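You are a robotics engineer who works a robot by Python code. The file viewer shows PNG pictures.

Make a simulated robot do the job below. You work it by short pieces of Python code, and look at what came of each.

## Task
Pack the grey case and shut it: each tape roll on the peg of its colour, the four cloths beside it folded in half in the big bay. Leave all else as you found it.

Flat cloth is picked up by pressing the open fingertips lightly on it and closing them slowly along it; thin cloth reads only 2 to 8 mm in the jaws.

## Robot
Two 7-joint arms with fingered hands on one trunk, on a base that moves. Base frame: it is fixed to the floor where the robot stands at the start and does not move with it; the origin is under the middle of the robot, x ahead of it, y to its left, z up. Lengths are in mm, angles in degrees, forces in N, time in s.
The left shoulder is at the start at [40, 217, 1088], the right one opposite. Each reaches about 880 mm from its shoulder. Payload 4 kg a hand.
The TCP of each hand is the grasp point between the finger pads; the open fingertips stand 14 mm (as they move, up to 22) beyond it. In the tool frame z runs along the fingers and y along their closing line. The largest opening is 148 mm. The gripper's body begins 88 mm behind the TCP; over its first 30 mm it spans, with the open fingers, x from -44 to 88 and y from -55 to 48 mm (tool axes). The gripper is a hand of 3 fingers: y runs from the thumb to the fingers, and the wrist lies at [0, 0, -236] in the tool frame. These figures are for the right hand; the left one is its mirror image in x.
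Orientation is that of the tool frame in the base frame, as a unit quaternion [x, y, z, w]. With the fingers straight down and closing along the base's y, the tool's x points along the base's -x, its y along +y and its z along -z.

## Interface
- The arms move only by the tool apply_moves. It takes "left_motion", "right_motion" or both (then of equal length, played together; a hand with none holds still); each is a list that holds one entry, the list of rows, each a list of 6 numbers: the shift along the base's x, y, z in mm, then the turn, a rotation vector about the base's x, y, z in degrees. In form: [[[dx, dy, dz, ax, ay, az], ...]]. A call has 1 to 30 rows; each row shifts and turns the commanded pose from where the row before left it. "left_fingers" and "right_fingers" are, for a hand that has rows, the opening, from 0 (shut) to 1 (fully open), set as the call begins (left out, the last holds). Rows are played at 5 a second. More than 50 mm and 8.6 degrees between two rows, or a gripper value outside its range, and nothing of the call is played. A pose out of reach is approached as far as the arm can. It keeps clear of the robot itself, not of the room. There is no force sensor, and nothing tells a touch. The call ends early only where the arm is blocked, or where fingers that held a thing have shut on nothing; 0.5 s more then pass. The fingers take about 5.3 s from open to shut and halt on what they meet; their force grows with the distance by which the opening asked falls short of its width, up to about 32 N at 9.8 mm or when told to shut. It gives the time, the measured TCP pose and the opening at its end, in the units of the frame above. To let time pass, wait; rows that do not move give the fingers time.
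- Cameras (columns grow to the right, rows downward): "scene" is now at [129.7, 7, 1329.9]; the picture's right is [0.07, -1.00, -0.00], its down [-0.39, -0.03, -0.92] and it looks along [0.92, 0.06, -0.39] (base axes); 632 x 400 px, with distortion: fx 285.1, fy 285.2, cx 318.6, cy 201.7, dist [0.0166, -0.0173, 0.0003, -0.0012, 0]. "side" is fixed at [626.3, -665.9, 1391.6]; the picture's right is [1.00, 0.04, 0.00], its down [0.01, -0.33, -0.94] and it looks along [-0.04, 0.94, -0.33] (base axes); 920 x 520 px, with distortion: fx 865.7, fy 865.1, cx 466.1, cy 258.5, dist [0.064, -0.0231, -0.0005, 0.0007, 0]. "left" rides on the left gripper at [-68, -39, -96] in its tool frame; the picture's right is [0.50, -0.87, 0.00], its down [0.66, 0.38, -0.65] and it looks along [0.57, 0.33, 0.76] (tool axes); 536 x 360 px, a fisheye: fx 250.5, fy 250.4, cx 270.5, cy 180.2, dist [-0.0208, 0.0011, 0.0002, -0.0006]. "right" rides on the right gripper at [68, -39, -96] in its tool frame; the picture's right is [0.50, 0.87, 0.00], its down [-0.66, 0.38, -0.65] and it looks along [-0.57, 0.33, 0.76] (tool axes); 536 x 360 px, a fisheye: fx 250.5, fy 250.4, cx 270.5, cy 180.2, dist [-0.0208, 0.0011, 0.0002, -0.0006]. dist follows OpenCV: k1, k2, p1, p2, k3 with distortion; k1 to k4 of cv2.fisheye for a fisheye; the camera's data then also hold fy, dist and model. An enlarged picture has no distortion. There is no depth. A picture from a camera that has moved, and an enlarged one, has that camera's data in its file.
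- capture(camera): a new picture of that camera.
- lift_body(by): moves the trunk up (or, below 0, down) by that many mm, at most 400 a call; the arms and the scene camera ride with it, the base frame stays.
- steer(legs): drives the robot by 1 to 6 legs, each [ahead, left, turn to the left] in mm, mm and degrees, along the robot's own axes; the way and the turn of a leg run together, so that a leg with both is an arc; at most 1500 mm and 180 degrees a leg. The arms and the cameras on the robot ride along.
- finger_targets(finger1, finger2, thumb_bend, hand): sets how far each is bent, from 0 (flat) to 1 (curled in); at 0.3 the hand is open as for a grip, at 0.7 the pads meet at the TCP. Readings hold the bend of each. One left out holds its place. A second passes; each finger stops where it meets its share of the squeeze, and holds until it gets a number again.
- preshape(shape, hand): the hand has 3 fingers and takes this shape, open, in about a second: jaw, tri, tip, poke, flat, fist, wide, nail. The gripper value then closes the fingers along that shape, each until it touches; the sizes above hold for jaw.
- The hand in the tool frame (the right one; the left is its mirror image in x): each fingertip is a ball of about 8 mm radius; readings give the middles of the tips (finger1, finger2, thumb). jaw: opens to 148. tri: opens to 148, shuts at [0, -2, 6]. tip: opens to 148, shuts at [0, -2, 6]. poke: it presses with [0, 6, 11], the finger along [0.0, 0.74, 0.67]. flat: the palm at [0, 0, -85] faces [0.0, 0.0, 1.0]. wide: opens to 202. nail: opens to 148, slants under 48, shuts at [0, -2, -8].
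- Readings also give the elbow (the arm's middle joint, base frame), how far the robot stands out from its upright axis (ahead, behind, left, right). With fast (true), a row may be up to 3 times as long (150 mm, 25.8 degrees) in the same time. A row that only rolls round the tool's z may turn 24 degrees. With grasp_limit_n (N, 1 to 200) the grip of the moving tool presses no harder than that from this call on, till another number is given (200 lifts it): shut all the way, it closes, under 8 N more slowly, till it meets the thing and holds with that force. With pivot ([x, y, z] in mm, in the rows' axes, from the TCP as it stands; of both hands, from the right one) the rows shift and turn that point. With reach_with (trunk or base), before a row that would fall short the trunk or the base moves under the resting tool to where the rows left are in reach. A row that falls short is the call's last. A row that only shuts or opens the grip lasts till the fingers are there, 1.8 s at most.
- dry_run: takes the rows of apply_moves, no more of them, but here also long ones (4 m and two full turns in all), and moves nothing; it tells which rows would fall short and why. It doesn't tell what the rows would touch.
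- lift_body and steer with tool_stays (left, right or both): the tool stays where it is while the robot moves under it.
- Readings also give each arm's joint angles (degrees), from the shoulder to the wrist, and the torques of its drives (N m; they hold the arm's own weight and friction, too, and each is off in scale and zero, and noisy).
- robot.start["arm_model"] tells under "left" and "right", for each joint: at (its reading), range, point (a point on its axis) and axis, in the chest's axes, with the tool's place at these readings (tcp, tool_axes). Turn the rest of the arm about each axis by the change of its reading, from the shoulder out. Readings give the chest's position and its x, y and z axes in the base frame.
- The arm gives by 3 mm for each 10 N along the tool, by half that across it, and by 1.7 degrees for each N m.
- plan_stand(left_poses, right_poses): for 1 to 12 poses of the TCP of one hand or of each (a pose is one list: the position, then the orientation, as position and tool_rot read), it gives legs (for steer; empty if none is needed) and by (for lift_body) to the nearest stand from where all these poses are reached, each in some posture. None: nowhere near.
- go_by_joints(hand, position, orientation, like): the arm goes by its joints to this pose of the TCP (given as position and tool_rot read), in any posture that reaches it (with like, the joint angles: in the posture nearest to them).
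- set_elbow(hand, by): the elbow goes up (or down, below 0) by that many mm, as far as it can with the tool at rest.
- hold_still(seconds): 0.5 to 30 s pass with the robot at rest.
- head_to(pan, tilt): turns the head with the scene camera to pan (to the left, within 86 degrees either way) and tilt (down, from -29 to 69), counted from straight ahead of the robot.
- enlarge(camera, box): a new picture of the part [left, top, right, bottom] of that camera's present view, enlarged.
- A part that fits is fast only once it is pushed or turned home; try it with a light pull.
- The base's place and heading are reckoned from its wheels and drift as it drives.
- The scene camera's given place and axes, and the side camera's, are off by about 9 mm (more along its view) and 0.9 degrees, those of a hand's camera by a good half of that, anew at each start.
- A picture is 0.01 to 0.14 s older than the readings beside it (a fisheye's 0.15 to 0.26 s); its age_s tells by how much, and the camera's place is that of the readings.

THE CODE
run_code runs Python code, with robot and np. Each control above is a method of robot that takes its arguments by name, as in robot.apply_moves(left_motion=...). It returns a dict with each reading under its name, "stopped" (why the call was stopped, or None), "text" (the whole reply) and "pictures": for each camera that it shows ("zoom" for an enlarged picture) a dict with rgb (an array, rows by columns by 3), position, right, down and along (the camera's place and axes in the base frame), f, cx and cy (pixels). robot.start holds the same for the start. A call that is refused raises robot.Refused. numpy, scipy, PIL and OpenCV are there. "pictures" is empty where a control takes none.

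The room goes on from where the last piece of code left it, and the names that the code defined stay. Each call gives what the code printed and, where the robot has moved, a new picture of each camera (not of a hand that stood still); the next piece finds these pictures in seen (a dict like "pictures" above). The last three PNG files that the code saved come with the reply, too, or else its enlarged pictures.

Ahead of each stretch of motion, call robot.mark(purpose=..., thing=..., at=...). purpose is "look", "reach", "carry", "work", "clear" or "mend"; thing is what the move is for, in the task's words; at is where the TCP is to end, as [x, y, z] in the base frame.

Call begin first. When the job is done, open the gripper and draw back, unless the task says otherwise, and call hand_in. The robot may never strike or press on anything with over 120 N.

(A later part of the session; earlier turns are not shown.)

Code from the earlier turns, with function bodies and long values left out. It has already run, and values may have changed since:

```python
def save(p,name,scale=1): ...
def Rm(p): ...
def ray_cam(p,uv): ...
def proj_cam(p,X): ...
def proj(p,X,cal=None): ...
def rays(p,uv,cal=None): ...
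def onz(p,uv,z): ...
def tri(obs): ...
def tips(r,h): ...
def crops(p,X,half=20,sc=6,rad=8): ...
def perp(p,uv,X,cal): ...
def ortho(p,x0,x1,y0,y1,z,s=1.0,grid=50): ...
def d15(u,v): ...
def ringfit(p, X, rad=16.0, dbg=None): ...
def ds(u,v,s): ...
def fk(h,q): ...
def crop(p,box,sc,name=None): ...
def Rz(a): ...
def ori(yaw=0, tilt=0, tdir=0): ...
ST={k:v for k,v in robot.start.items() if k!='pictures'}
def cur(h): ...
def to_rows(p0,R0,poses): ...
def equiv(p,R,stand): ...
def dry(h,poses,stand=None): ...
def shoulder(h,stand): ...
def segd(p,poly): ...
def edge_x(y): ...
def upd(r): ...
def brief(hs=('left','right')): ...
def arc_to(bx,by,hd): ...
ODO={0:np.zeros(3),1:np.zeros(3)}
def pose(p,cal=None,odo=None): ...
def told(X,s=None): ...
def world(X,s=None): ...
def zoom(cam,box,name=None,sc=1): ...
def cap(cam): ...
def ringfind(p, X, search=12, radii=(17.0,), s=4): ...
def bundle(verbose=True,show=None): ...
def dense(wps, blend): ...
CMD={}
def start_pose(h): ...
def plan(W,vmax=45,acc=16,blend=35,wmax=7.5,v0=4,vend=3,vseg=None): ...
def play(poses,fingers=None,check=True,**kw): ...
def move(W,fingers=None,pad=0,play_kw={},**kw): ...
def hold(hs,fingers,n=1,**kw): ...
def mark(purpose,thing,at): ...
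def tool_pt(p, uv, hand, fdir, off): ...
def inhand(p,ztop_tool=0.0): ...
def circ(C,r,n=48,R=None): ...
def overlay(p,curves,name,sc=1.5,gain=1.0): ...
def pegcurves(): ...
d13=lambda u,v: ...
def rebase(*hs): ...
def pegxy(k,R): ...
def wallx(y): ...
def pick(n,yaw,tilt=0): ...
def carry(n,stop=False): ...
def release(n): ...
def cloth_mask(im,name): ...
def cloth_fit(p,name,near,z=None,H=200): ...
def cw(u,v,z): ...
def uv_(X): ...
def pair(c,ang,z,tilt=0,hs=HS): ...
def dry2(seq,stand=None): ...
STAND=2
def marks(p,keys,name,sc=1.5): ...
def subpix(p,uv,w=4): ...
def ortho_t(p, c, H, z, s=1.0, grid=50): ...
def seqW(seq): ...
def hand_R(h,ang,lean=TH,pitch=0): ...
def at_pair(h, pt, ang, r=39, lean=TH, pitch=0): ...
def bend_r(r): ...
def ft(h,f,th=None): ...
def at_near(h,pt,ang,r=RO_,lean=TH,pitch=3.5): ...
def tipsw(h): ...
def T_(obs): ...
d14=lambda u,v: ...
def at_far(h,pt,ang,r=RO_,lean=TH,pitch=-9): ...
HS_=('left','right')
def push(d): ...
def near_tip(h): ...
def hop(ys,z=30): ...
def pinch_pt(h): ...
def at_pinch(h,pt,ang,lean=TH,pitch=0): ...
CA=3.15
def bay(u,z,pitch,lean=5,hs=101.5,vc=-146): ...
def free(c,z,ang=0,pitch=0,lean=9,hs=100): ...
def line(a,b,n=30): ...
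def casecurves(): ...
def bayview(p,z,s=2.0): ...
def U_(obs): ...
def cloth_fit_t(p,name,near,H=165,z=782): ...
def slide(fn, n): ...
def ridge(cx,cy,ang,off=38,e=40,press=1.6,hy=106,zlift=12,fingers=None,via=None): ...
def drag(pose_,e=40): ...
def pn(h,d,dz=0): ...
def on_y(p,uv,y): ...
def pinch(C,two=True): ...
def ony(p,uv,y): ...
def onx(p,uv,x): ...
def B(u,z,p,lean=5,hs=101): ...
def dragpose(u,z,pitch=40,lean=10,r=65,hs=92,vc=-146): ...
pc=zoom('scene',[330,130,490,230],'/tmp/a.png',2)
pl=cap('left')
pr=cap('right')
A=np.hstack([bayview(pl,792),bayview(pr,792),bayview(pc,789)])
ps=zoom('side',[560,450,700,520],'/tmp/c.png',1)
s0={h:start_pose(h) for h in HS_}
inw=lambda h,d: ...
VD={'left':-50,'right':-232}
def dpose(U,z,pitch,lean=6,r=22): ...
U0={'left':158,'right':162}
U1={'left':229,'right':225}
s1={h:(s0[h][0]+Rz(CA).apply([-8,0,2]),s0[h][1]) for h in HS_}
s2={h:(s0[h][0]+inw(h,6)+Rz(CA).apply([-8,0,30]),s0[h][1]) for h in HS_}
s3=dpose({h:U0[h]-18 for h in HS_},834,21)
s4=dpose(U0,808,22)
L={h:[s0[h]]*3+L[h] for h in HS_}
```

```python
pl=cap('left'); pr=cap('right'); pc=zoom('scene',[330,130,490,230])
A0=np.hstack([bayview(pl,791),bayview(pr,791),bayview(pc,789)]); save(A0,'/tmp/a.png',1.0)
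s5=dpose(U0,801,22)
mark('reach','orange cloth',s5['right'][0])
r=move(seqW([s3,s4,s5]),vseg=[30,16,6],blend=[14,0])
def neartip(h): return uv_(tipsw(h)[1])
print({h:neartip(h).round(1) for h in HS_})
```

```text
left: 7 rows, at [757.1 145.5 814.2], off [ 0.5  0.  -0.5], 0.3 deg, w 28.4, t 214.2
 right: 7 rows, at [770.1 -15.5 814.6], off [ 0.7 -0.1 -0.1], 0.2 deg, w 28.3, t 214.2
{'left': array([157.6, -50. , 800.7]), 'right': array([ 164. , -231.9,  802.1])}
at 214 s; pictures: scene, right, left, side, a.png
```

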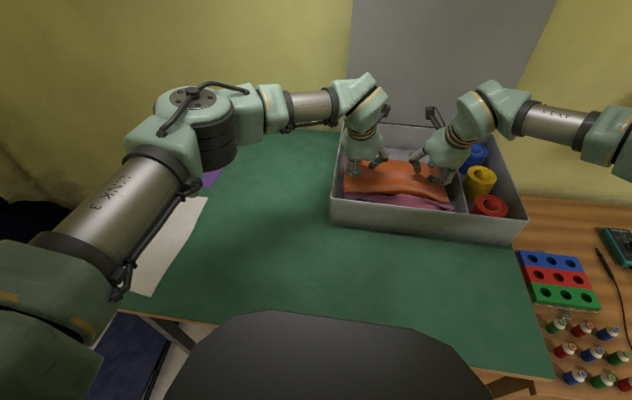

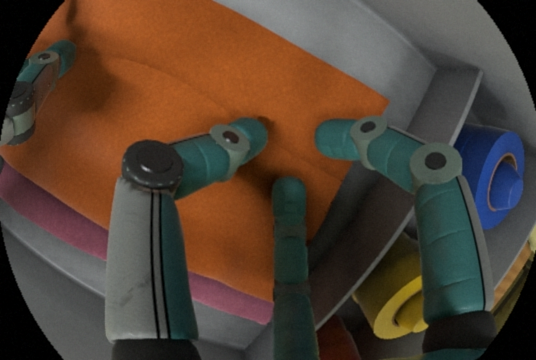

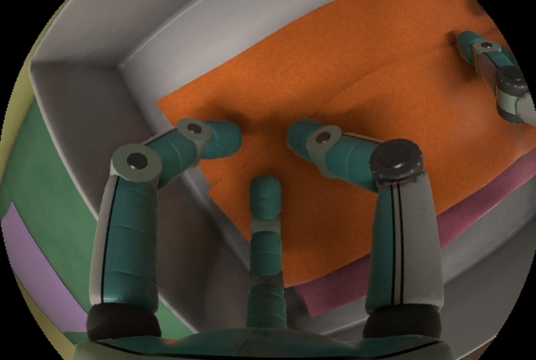

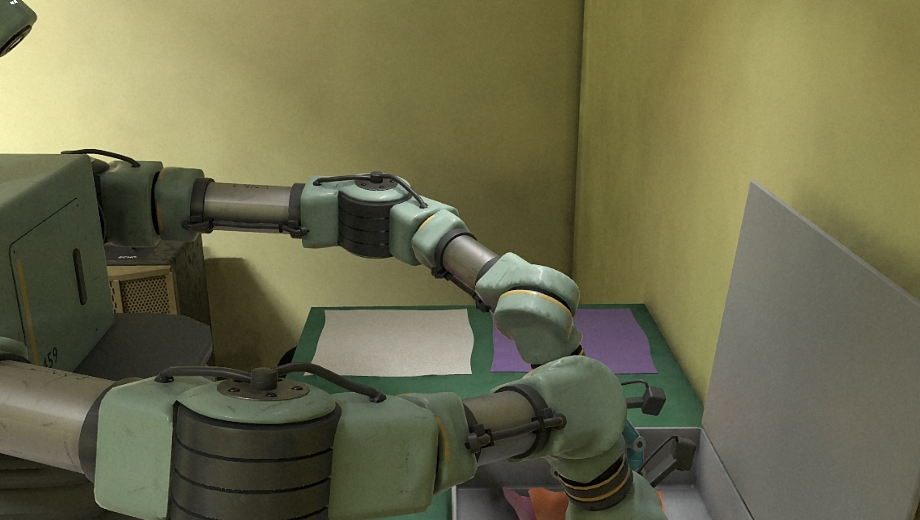

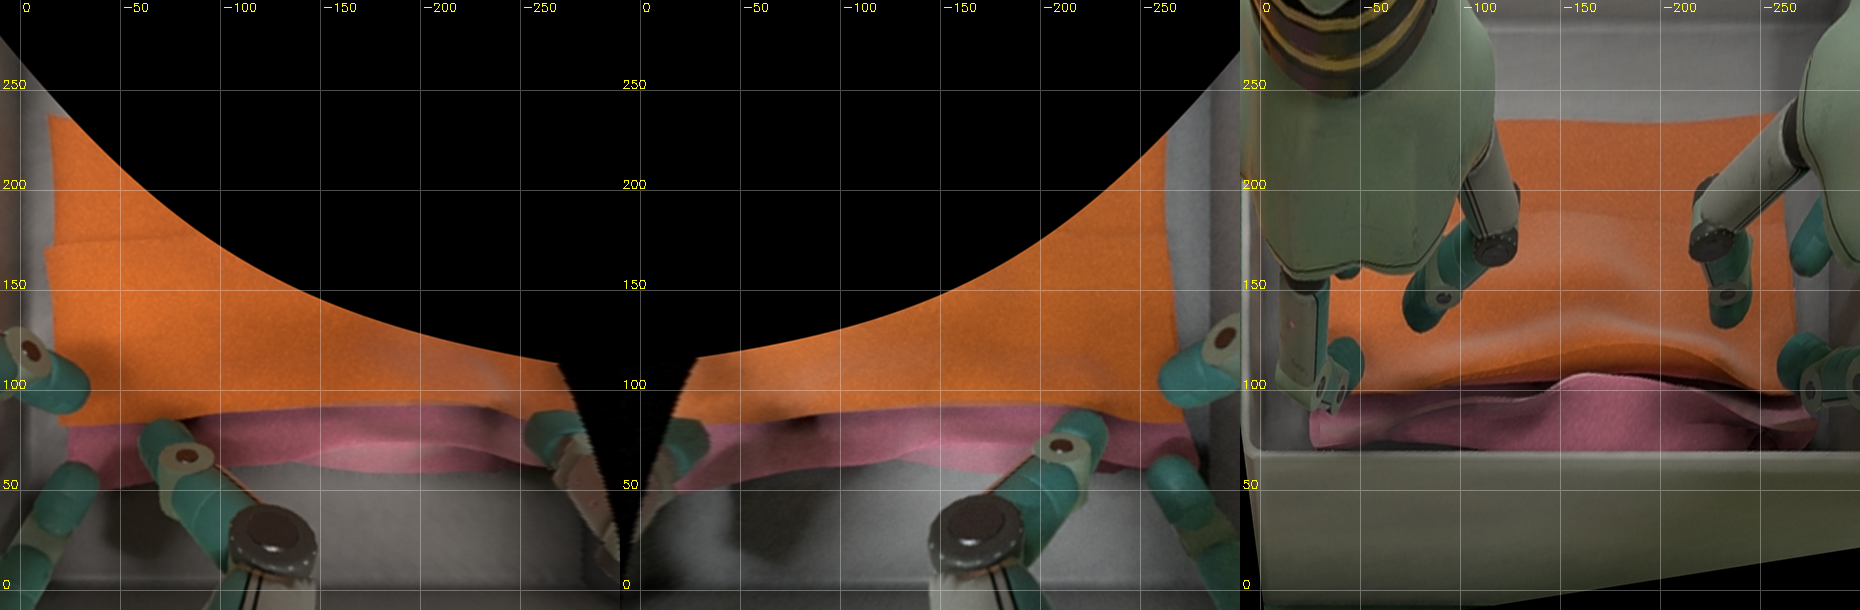

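```python
dev0={h:ST[h+'_position'][2]-CMD[h][0][2] for h in HS_}
ZD={'left':797.0,'right':796.0}
mark('work','orange cloth',dpose(U0,ZD,22)['right'][0])
r=move(seqW([dpose(U0,ZD,22)]),vmax=3)
print({h:(neartip(h).round(1),round(ST[h+'_position'][2]-CMD[h][0][2]-dev0[h],1)) for h in HS_})
print(ST['left_fingertips'],ST['right_fingertips'])
```

```text
left: 2 rows, at [756.3 145.4 811.9], off [-0.3 -0.1  1.2], 0.2 deg, w 28.3, t 215.1
 right: 2 rows, at [769.5 -15.5 811. ], off [ 0.1 -0.1  1.3], 0.2 deg, w 27.5, t 215.1
{'left': (array([159. , -51. , 800.1]), np.float64(1.7)), 'right': (array([ 163.1, -231.6,  798.9]), np.float64(1.4))}
[[-18.5, 10.6, 6.1], [17.1, 10.0, 4.8], [-0.4, -21.7, 6.2]] [[17.4, 10.6, 5.8], [-17.5, 10.4, 4.9], [0.2, -22.5, 6.8]]
at 215 s; pictures: scene, right, side
```

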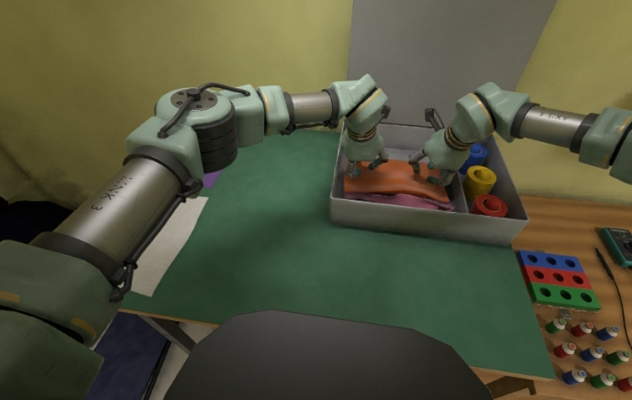

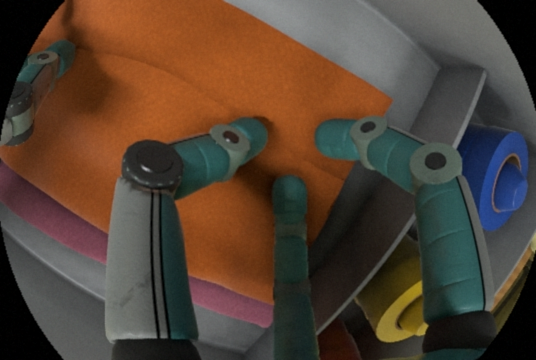

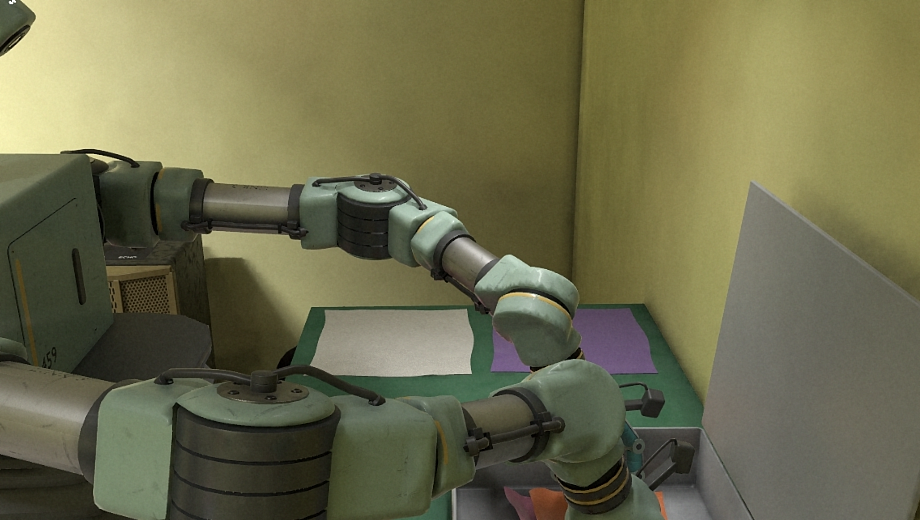

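```python
def dp(s):
    U={h:U0[h]+(U1[h]-U0[h])*s for h in HS_}
    Z={'left':np.interp(U['left'],[158,165,180,192],[797,797.8,796,794.2]),'right':np.interp(U['right'],[162,166,184,195],[796,796.3,795.3,793.8])}
    return dpose(U,Z,22+7*s)
mark('work','orange cloth',dp(1)['right'][0])
r=play(slide(lambda s:dp(0.32*s),6))
print({h:(neartip(h).round(1),round(ST[h+'_position'][2]-CMD[h][0][2]-dev0[h],1)) for h in HS_})
print(ST['left_fingertips'],ST['right_fingertips'])
pl=cap('left'); pr=cap('right'); pc=zoom('scene',[330,130,490,230])
A0=np.hstack([bayview(pl,788),bayview(pr,788),bayview(pc,789)]); save(A0,'/tmp/a.png',1.0)
```

```text
left: 6 rows, at [778.4 146.1 813.2], off [-0.3 -0.6  3. ], 0.3 deg, w 28.1, t 217.0
 right: 6 rows, at [789.1 -14.1 812.5], off [0.1 0.2 2.8], 0.2 deg, w 27.5, t 217.0
{'left': (array([181.6, -50.6, 799.8]), np.float64(3.5)), 'right': (array([ 182.3, -231.3,  798.8]), np.float64(2.9))}
[[-18.5, 10.6, 6.1], [17.5, 11.0, 5.8], [-0.4, -21.7, 6.2]] [[17.4, 10.6, 5.8], [-18.8, 10.4, 5.5], [0.2, -22.5, 6.8]]
at 217 s; pictures: scene, right, left, side, a.png
```

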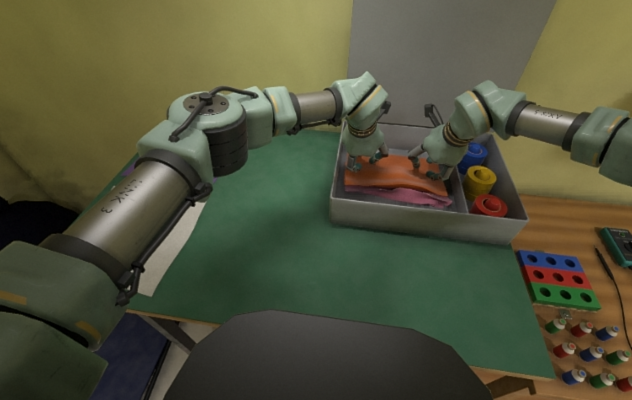

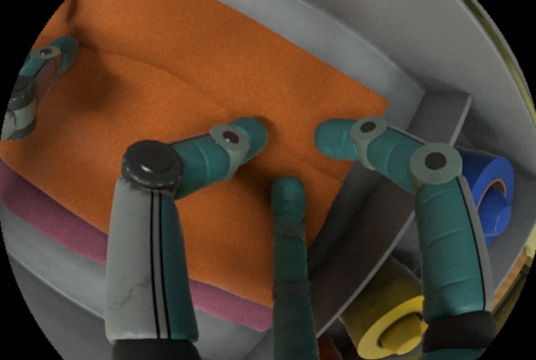

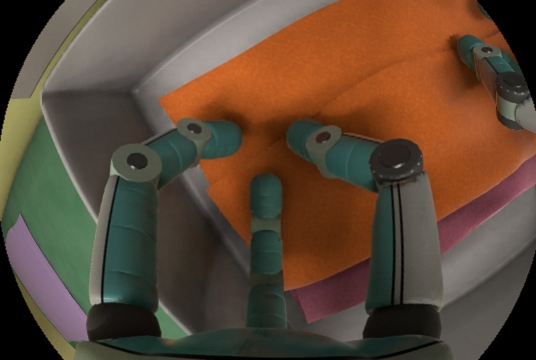

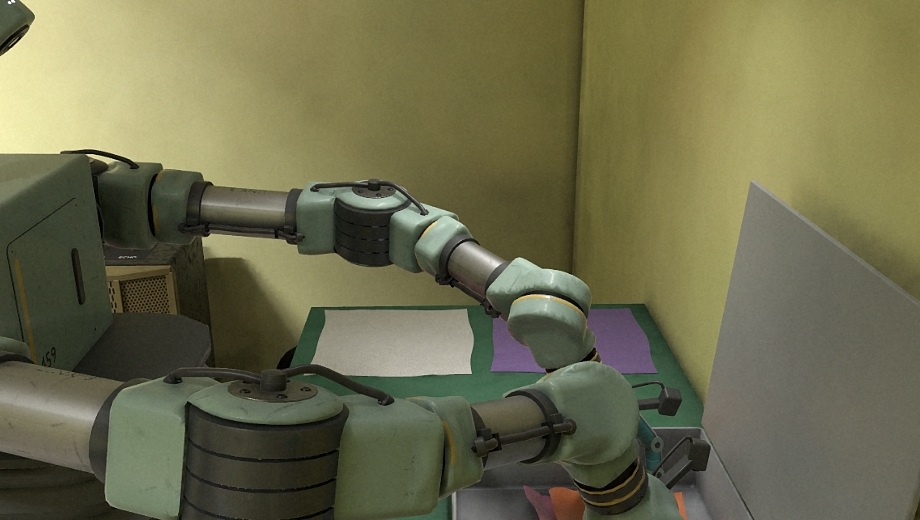

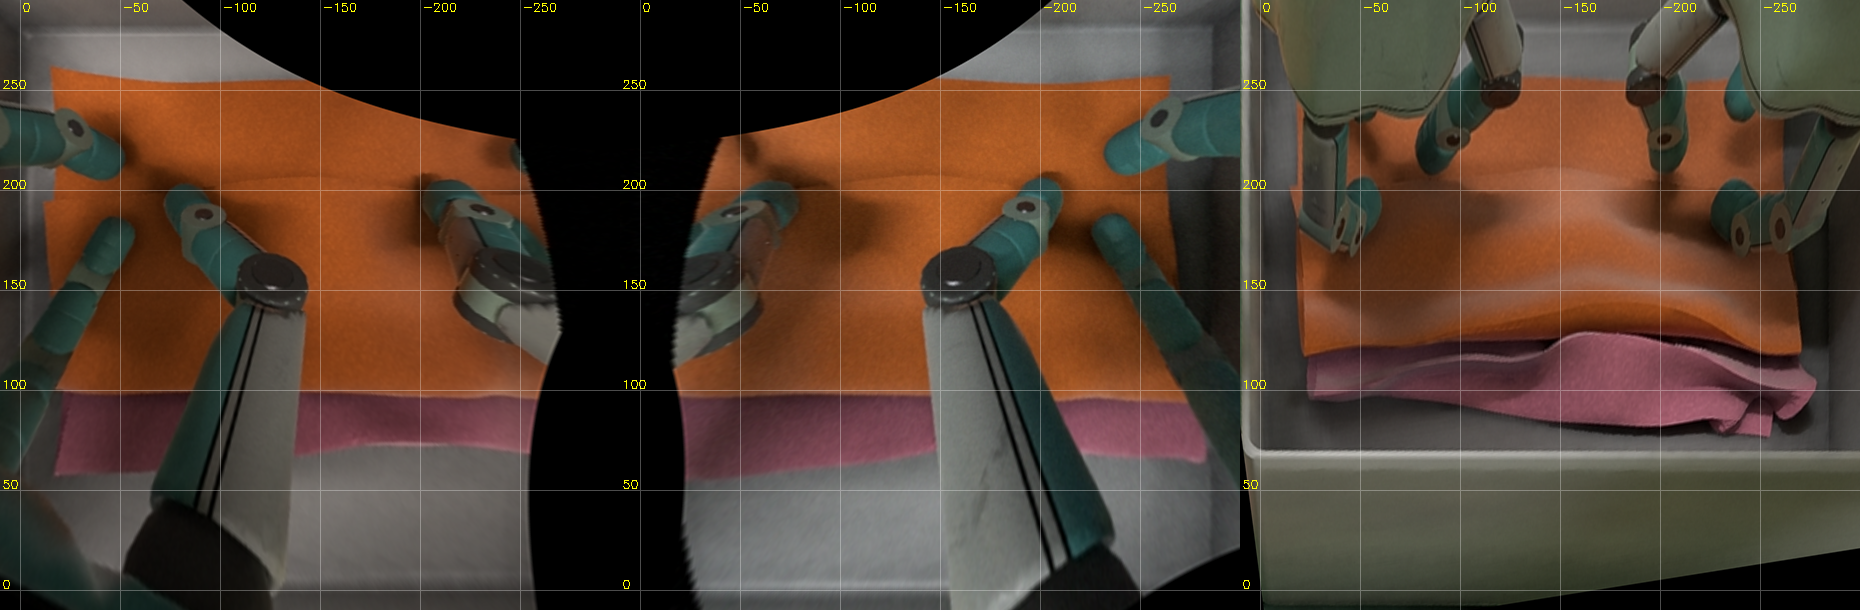

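```python
pc=zoom('scene',[335,145,465,227],'/tmp/a.png',2)
ps=zoom('side',[490,455,620,520],'/tmp/b.png',1.3)
A=np.hstack([pl['rgb'],pr['rgb']]); save(A,'/tmp/c.png',1.7)
```

```text
at 217 s; pictures: a.png, b.png, c.png
```

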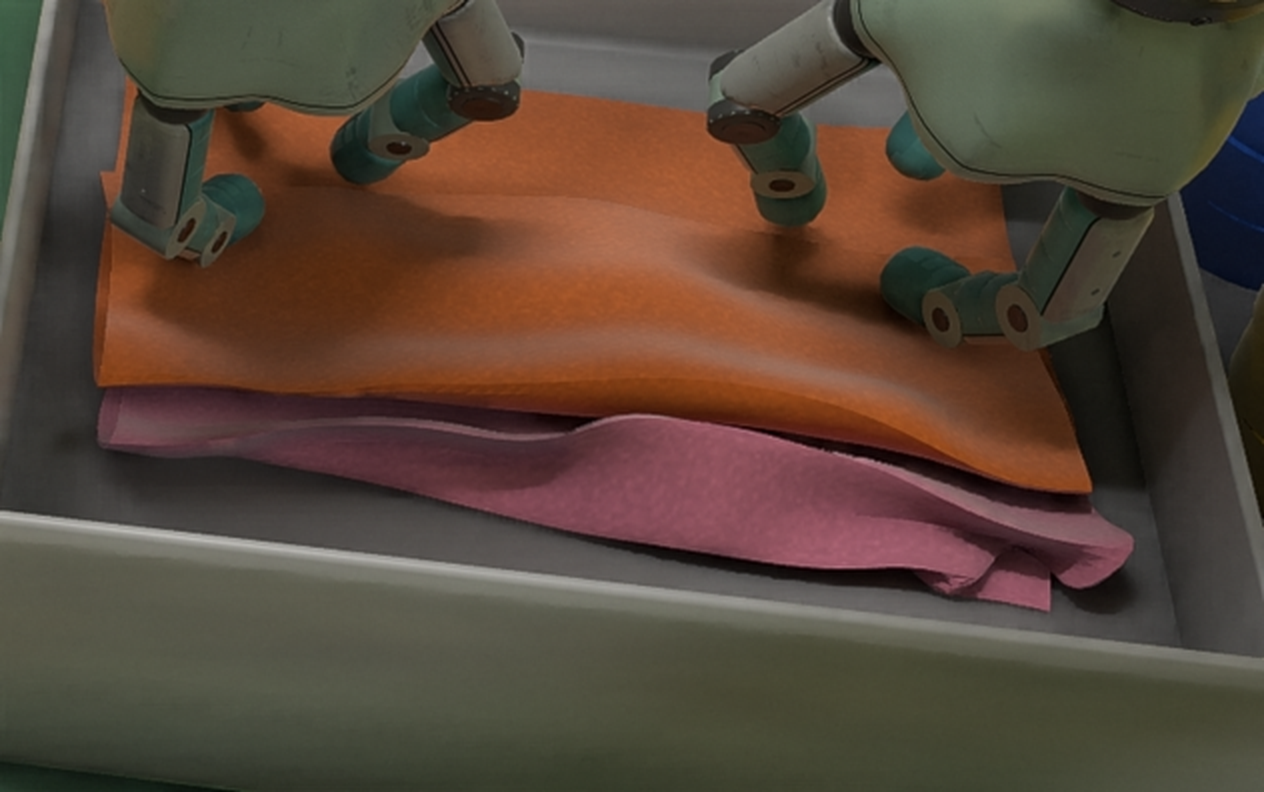

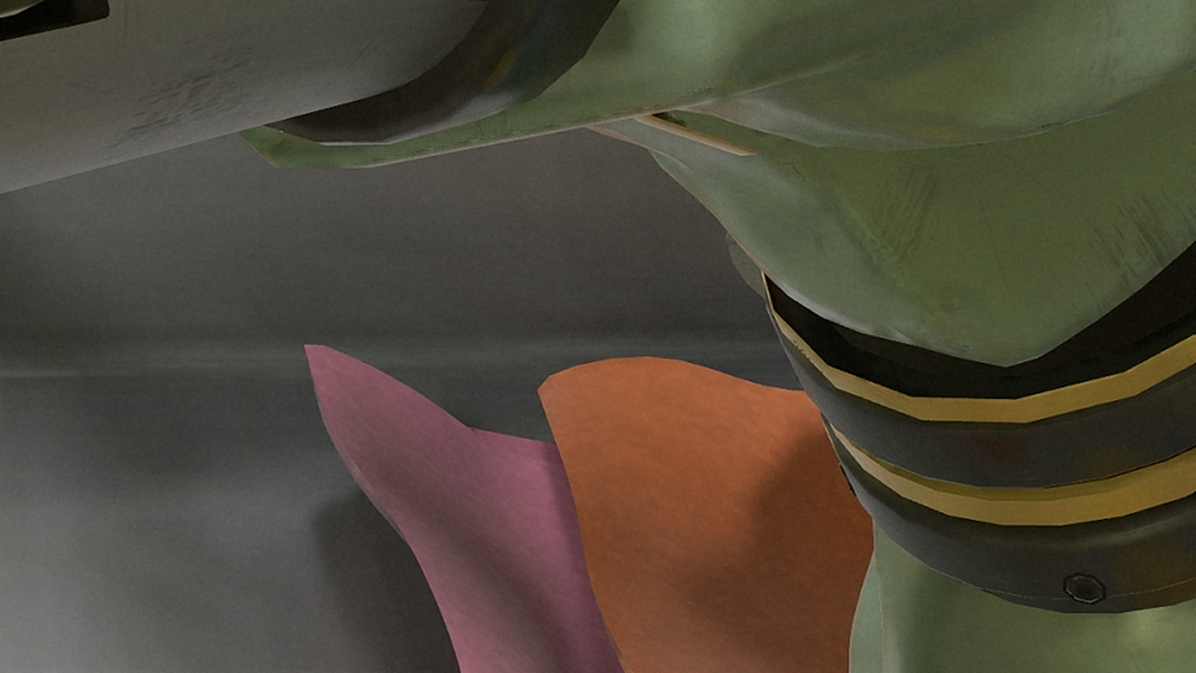

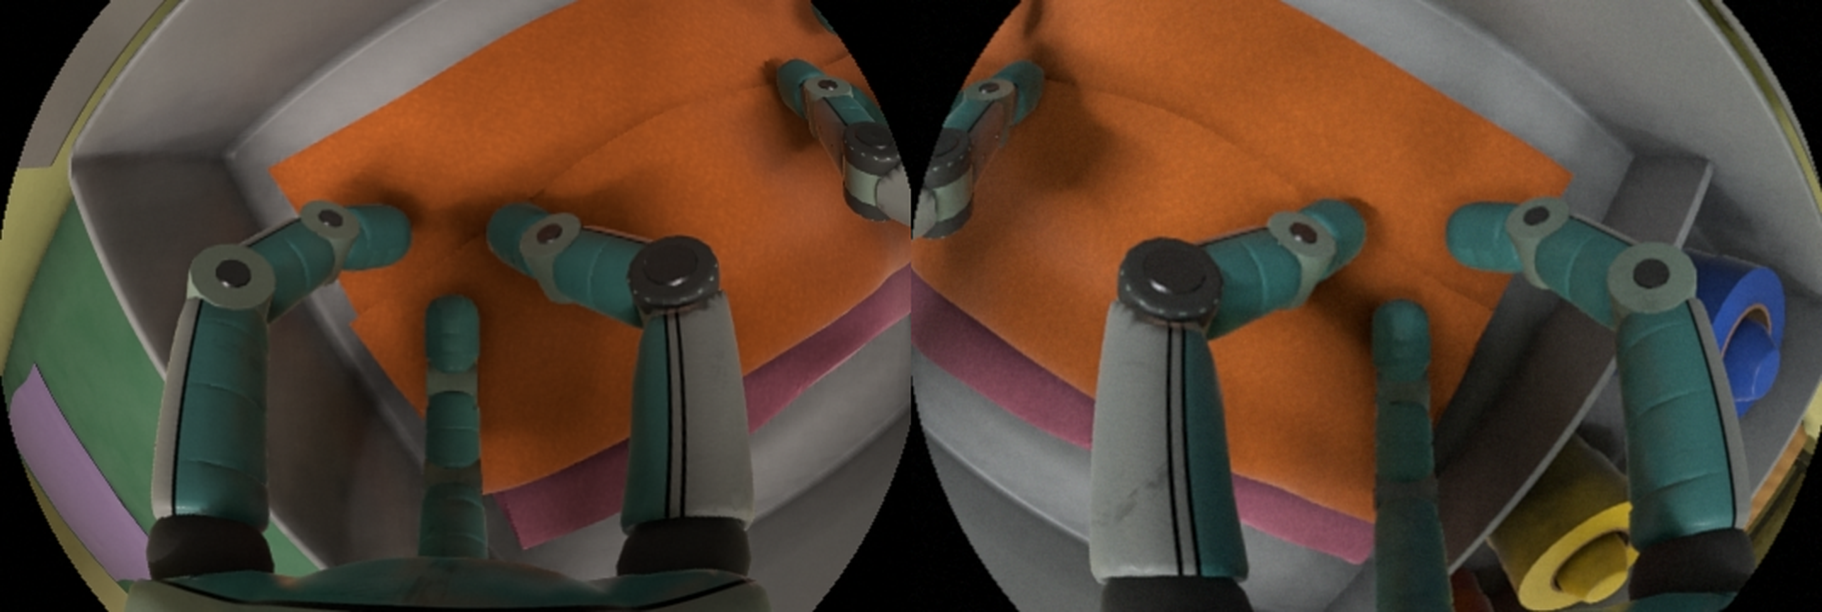

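```python
p,R=cur('left')
def toolplane(uv,xoff):
    o,d=rays(pl,uv); o=told(o); d=Rz(-ODO[STAND][2]).apply(d[0]); ot=R.inv().apply(o-p); dt=R.inv().apply(d)
    return (ot+dt*(xoff-ot[0])/dt[0]).round(1)
print('bend .49', [toolplane(q,x) for q,x in [((437,155),-13),((370,120),-10),((346,112),0)]])
print('bend .63', [toolplane(q,x) for q,x in [((398,160),-13),((323,137),-10),((302,135),0)]])
print(ST['left_bend'],ST['left_fingertips'])
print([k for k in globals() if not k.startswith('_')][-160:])
```

```text
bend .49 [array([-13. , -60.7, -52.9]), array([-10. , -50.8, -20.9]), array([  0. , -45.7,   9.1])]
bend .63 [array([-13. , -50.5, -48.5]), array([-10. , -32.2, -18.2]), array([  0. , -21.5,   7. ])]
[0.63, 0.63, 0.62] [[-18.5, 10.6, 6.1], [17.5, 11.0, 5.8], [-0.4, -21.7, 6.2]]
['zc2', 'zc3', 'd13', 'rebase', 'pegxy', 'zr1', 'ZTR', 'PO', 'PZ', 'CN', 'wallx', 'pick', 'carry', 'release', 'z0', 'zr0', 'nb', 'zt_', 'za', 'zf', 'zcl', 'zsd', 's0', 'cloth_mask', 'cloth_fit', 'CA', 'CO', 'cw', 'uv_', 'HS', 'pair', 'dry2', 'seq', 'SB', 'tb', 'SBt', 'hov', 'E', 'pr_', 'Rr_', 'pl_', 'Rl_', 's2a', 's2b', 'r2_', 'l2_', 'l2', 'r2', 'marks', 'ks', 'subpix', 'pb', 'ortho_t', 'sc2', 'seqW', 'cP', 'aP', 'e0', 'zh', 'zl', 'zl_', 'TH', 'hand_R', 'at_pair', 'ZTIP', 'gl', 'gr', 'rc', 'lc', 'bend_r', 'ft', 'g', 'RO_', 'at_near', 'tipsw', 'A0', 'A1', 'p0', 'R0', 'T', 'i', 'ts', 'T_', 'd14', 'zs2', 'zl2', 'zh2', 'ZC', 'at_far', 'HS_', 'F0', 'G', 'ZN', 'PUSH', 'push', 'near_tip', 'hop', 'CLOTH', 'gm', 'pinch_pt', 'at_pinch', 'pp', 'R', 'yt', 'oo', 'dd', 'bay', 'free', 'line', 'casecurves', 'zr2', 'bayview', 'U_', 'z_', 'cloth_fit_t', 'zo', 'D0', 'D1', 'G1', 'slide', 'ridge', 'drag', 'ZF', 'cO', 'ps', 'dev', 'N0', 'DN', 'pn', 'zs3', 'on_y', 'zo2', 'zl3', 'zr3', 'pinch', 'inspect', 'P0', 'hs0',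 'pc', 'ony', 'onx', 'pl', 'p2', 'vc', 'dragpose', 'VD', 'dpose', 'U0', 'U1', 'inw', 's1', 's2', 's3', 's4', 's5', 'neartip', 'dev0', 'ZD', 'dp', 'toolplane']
at 217 s; pictures: none, as the robot has not moved
```

```python
Ua={h:U0[h]+(U1[h]-U0[h])*0.32 for h in HS_}; print(Ua)
def dq(d):
    U={h:Ua[h]-d for h in HS_}
    Z={'left':np.interp(d,[0,6],[796,797.6]),'right':np.interp(d,[0,6],[795.4,796.5])}
    return dpose(U,Z,24.24-d*0.1)
mark('mend','orange cloth',dq(64)['right'][0])
r=play(slide(lambda s:dq(30*s),7))
print({h:(neartip(h).round(1),round(ST[h+'_position'][2]-CMD[h][0][2]-dev0[h],1)) for h in HS_})
pl=cap('left'); pr=cap('right'); pc=zoom('scene',[330,130,490,230],'/tmp/b.png',2)
A0=np.hstack([bayview(pl,788),bayview(pr,788),bayview(pc,789)]); save(A0,'/tmp/a.png',1.0)
```

```text
{'left': 180.72, 'right': 182.16}
 left: 7 rows, at [751.  144.8 813.4], off [ 1.5 -0.3  2.3], 0.3 deg, w 28.3, t 218.9
 right: 7 rows, at [760.3 -15.2 812.2], off [0.5 0.8 2.2], 0.3 deg, w 27.9, t 218.9
{'left': (array([152.6, -49.7, 800.4]), np.float64(2.8)), 'right': (array([ 152.8, -230.8,  799.3]), np.float64(2.3))}
at 219 s; pictures: scene, right, left, side, b.png, a.png
```

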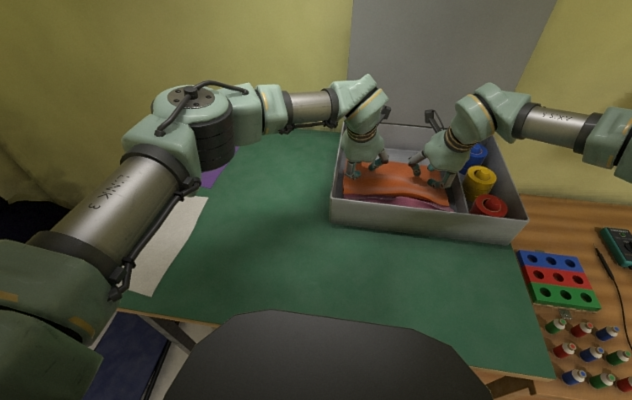

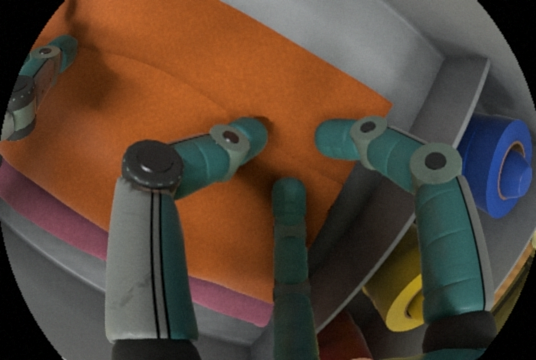

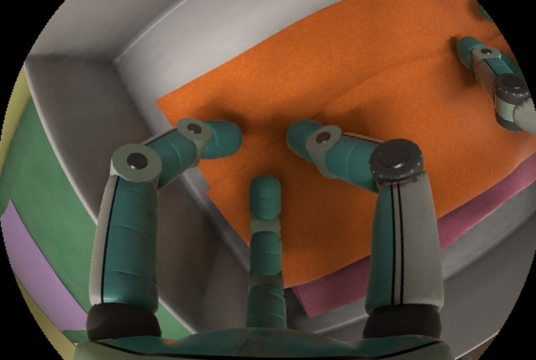

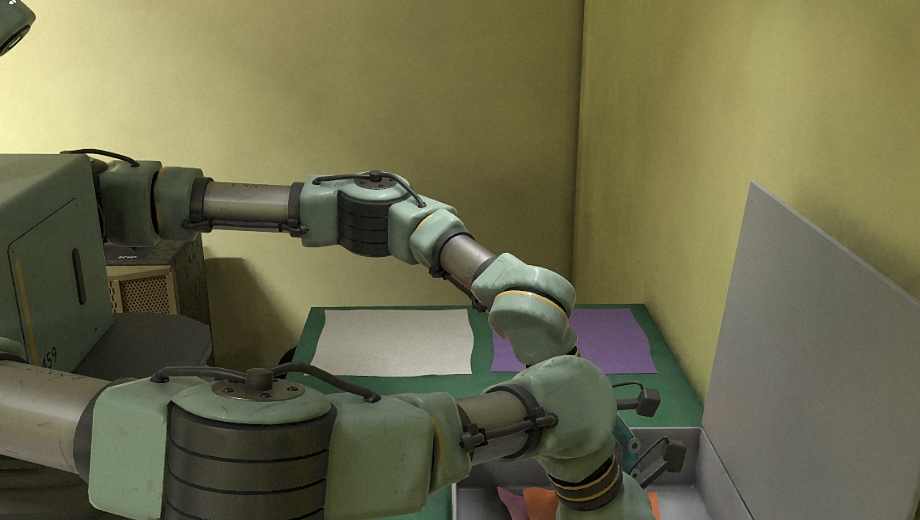

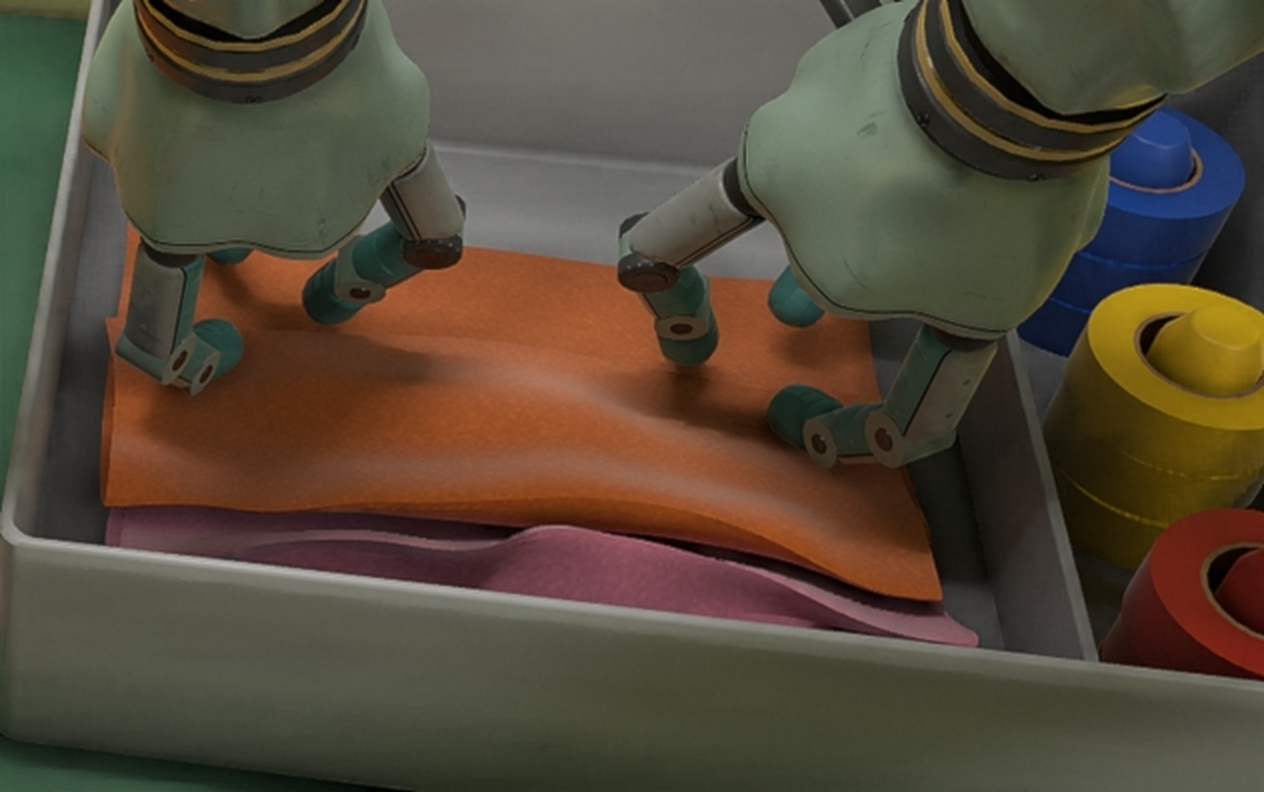

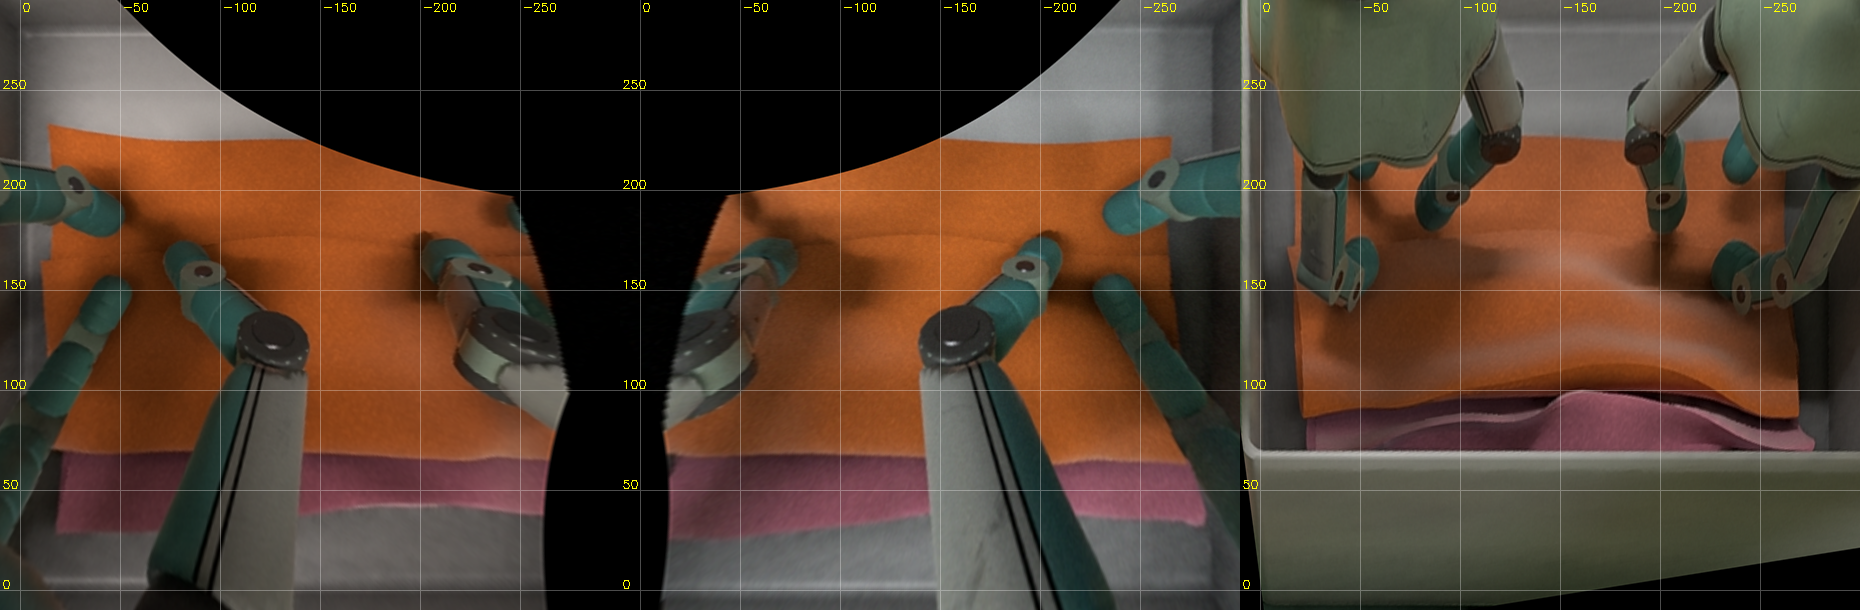

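```python
UH={'left':186,'right':183}; ZH={'left':792.6,'right':791.6}
def dh(e,dz=0): return dpose({h:UH[h]-e for h in HS_},{h:ZH[h]+dz for h in HS_},19.5-e*0.24,6,38)
up=dq(64); up={h:(up[h][0]+[4,0,20],up[h][1]) for h in HS_}
print(dry2([dq(64),up,dh(0,22),dh(0),dh(38)]))
r=play(slide(lambda s:dq(30+34*s),8))
pl=cap('left'); pr=cap('right')
A0=np.hstack([bayview(pl,787),bayview(pr,787)]); save(A0,'/tmp/a.png',1.0)
mark('mend','orange cloth',dh(0)['right'][0])
r=move(seqW([up,dh(4,24),dh(0,8)]),{'left':60,'right':60},vseg=[10,16,8],blend=10,pad=1)
print({h:(neartip(h).round(1),round(ST[h+'_position'][2]-CMD[h][0][2],1)) for h in HS_}, ST['left_fingertips'],ST['right_fingertips'])
pl=cap('left'); pr=cap('right'); pc=zoom('scene',[330,130,490,230])
A0=np.hstack([bayview(pl,787),bayview(pr,787),bayview(pc,787)]); save(A0,'/tmp/b.png',1.0)
```

```text
every row is in reach
 left: 8 rows, at [716.7 142.5 812.5], off [ 0.4 -0.8  2.3], 0.3 deg, w 29.0, t 221.0
 right: 8 rows, at [727.  -17.2 811.3], off [0.4 0.6 2.2], 0.2 deg, w 27.7, t 221.0
 left: 10 rows, at [801.2 139.4 818.3], off [ 2.9 -0.4 -0.8], 0.3 deg, w 60.1, t 223.8
 right: 10 rows, at [804.1  -5.5 817.9], off [ 0.8  0.1 -0.2], 0.3 deg, w 60.1, t 223.8
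{'left': (array([188.6, -51.5, 799.8]), np.float64(-0.8)), 'right': (array([ 183.3, -232.1,  799.3]), np.float64(-0.2))} [[-32.2, 18.9, 6.5], [33.1, 18.1, 6.1], [-0.4, -37.7, 5.6]] [[32.8, 19.1, 5.7], [-33.5, 19.1, 6.1], [0.5, -38.0, 6.3]]
at 224 s; pictures: scene, right, left, side, a.png, b.png
```

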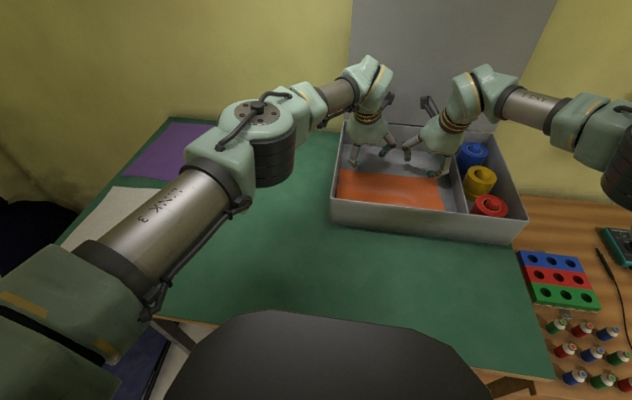

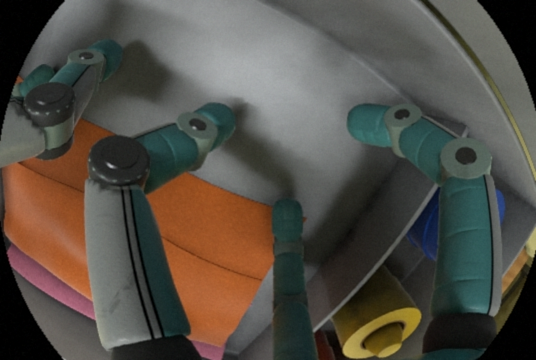

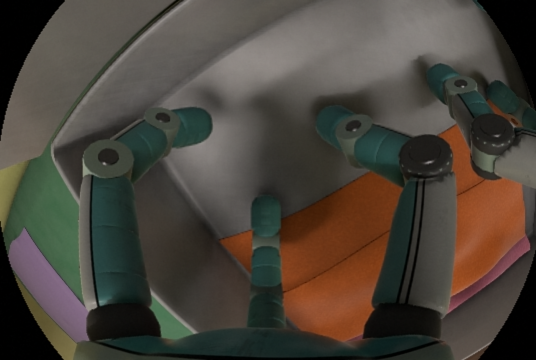

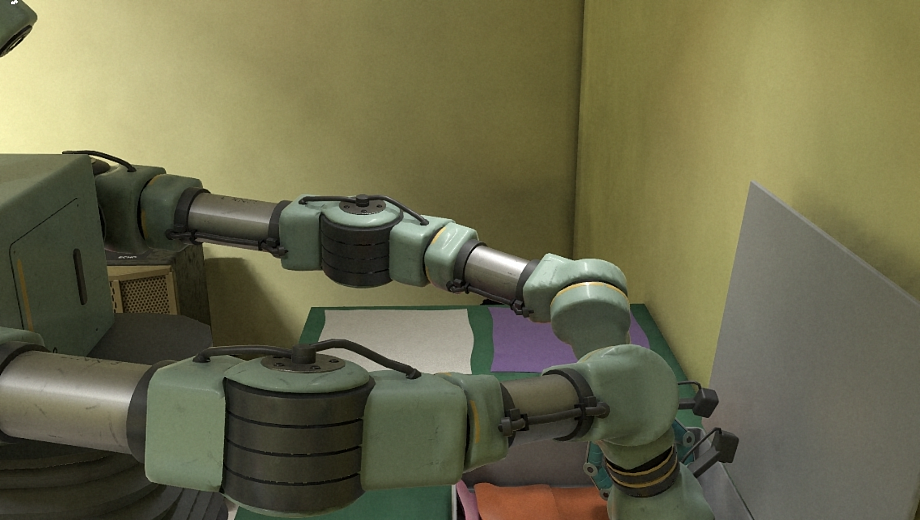

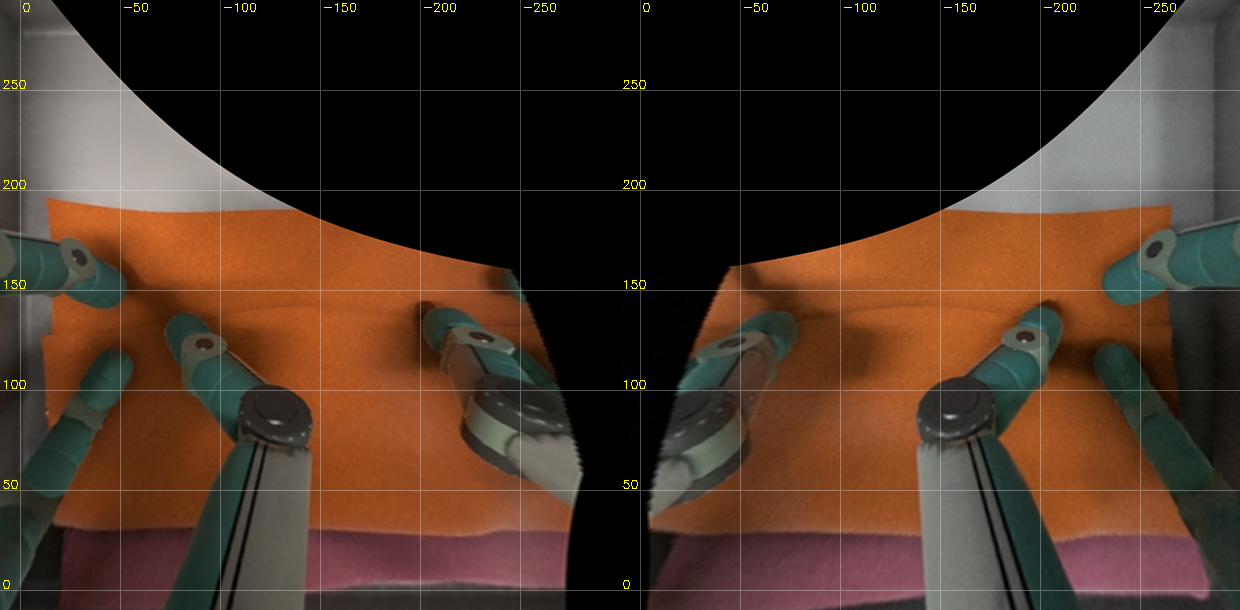

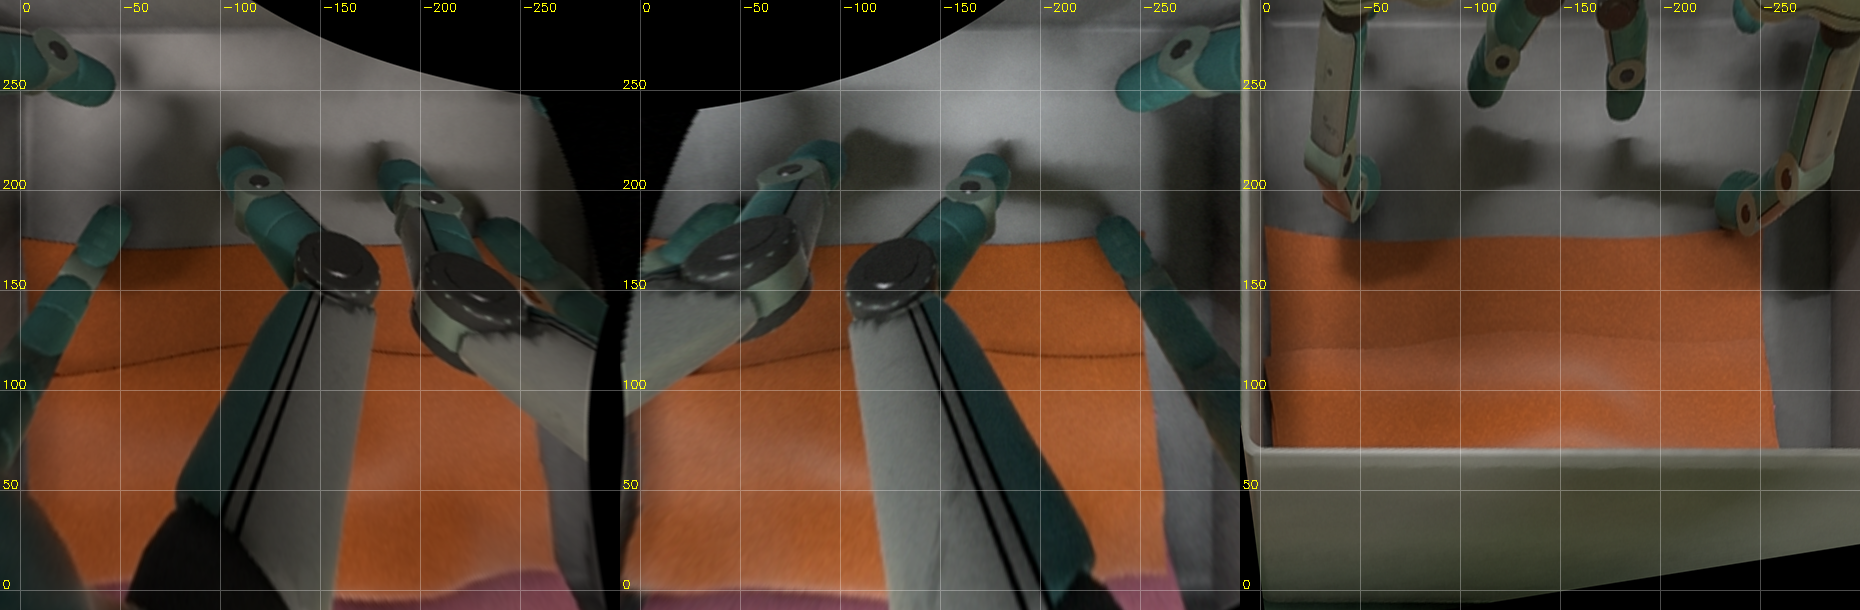

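```python
ps=zoom('side',[440,440,600,520],'/tmp/a.png',1.3)
A=np.hstack([pl['rgb'],pr['rgb']]); save(A,'/tmp/c.png',1.7)
save(pc,'/tmp/b.png',2)
```

```text
at 224 s; pictures: a.png, c.png, b.png
```

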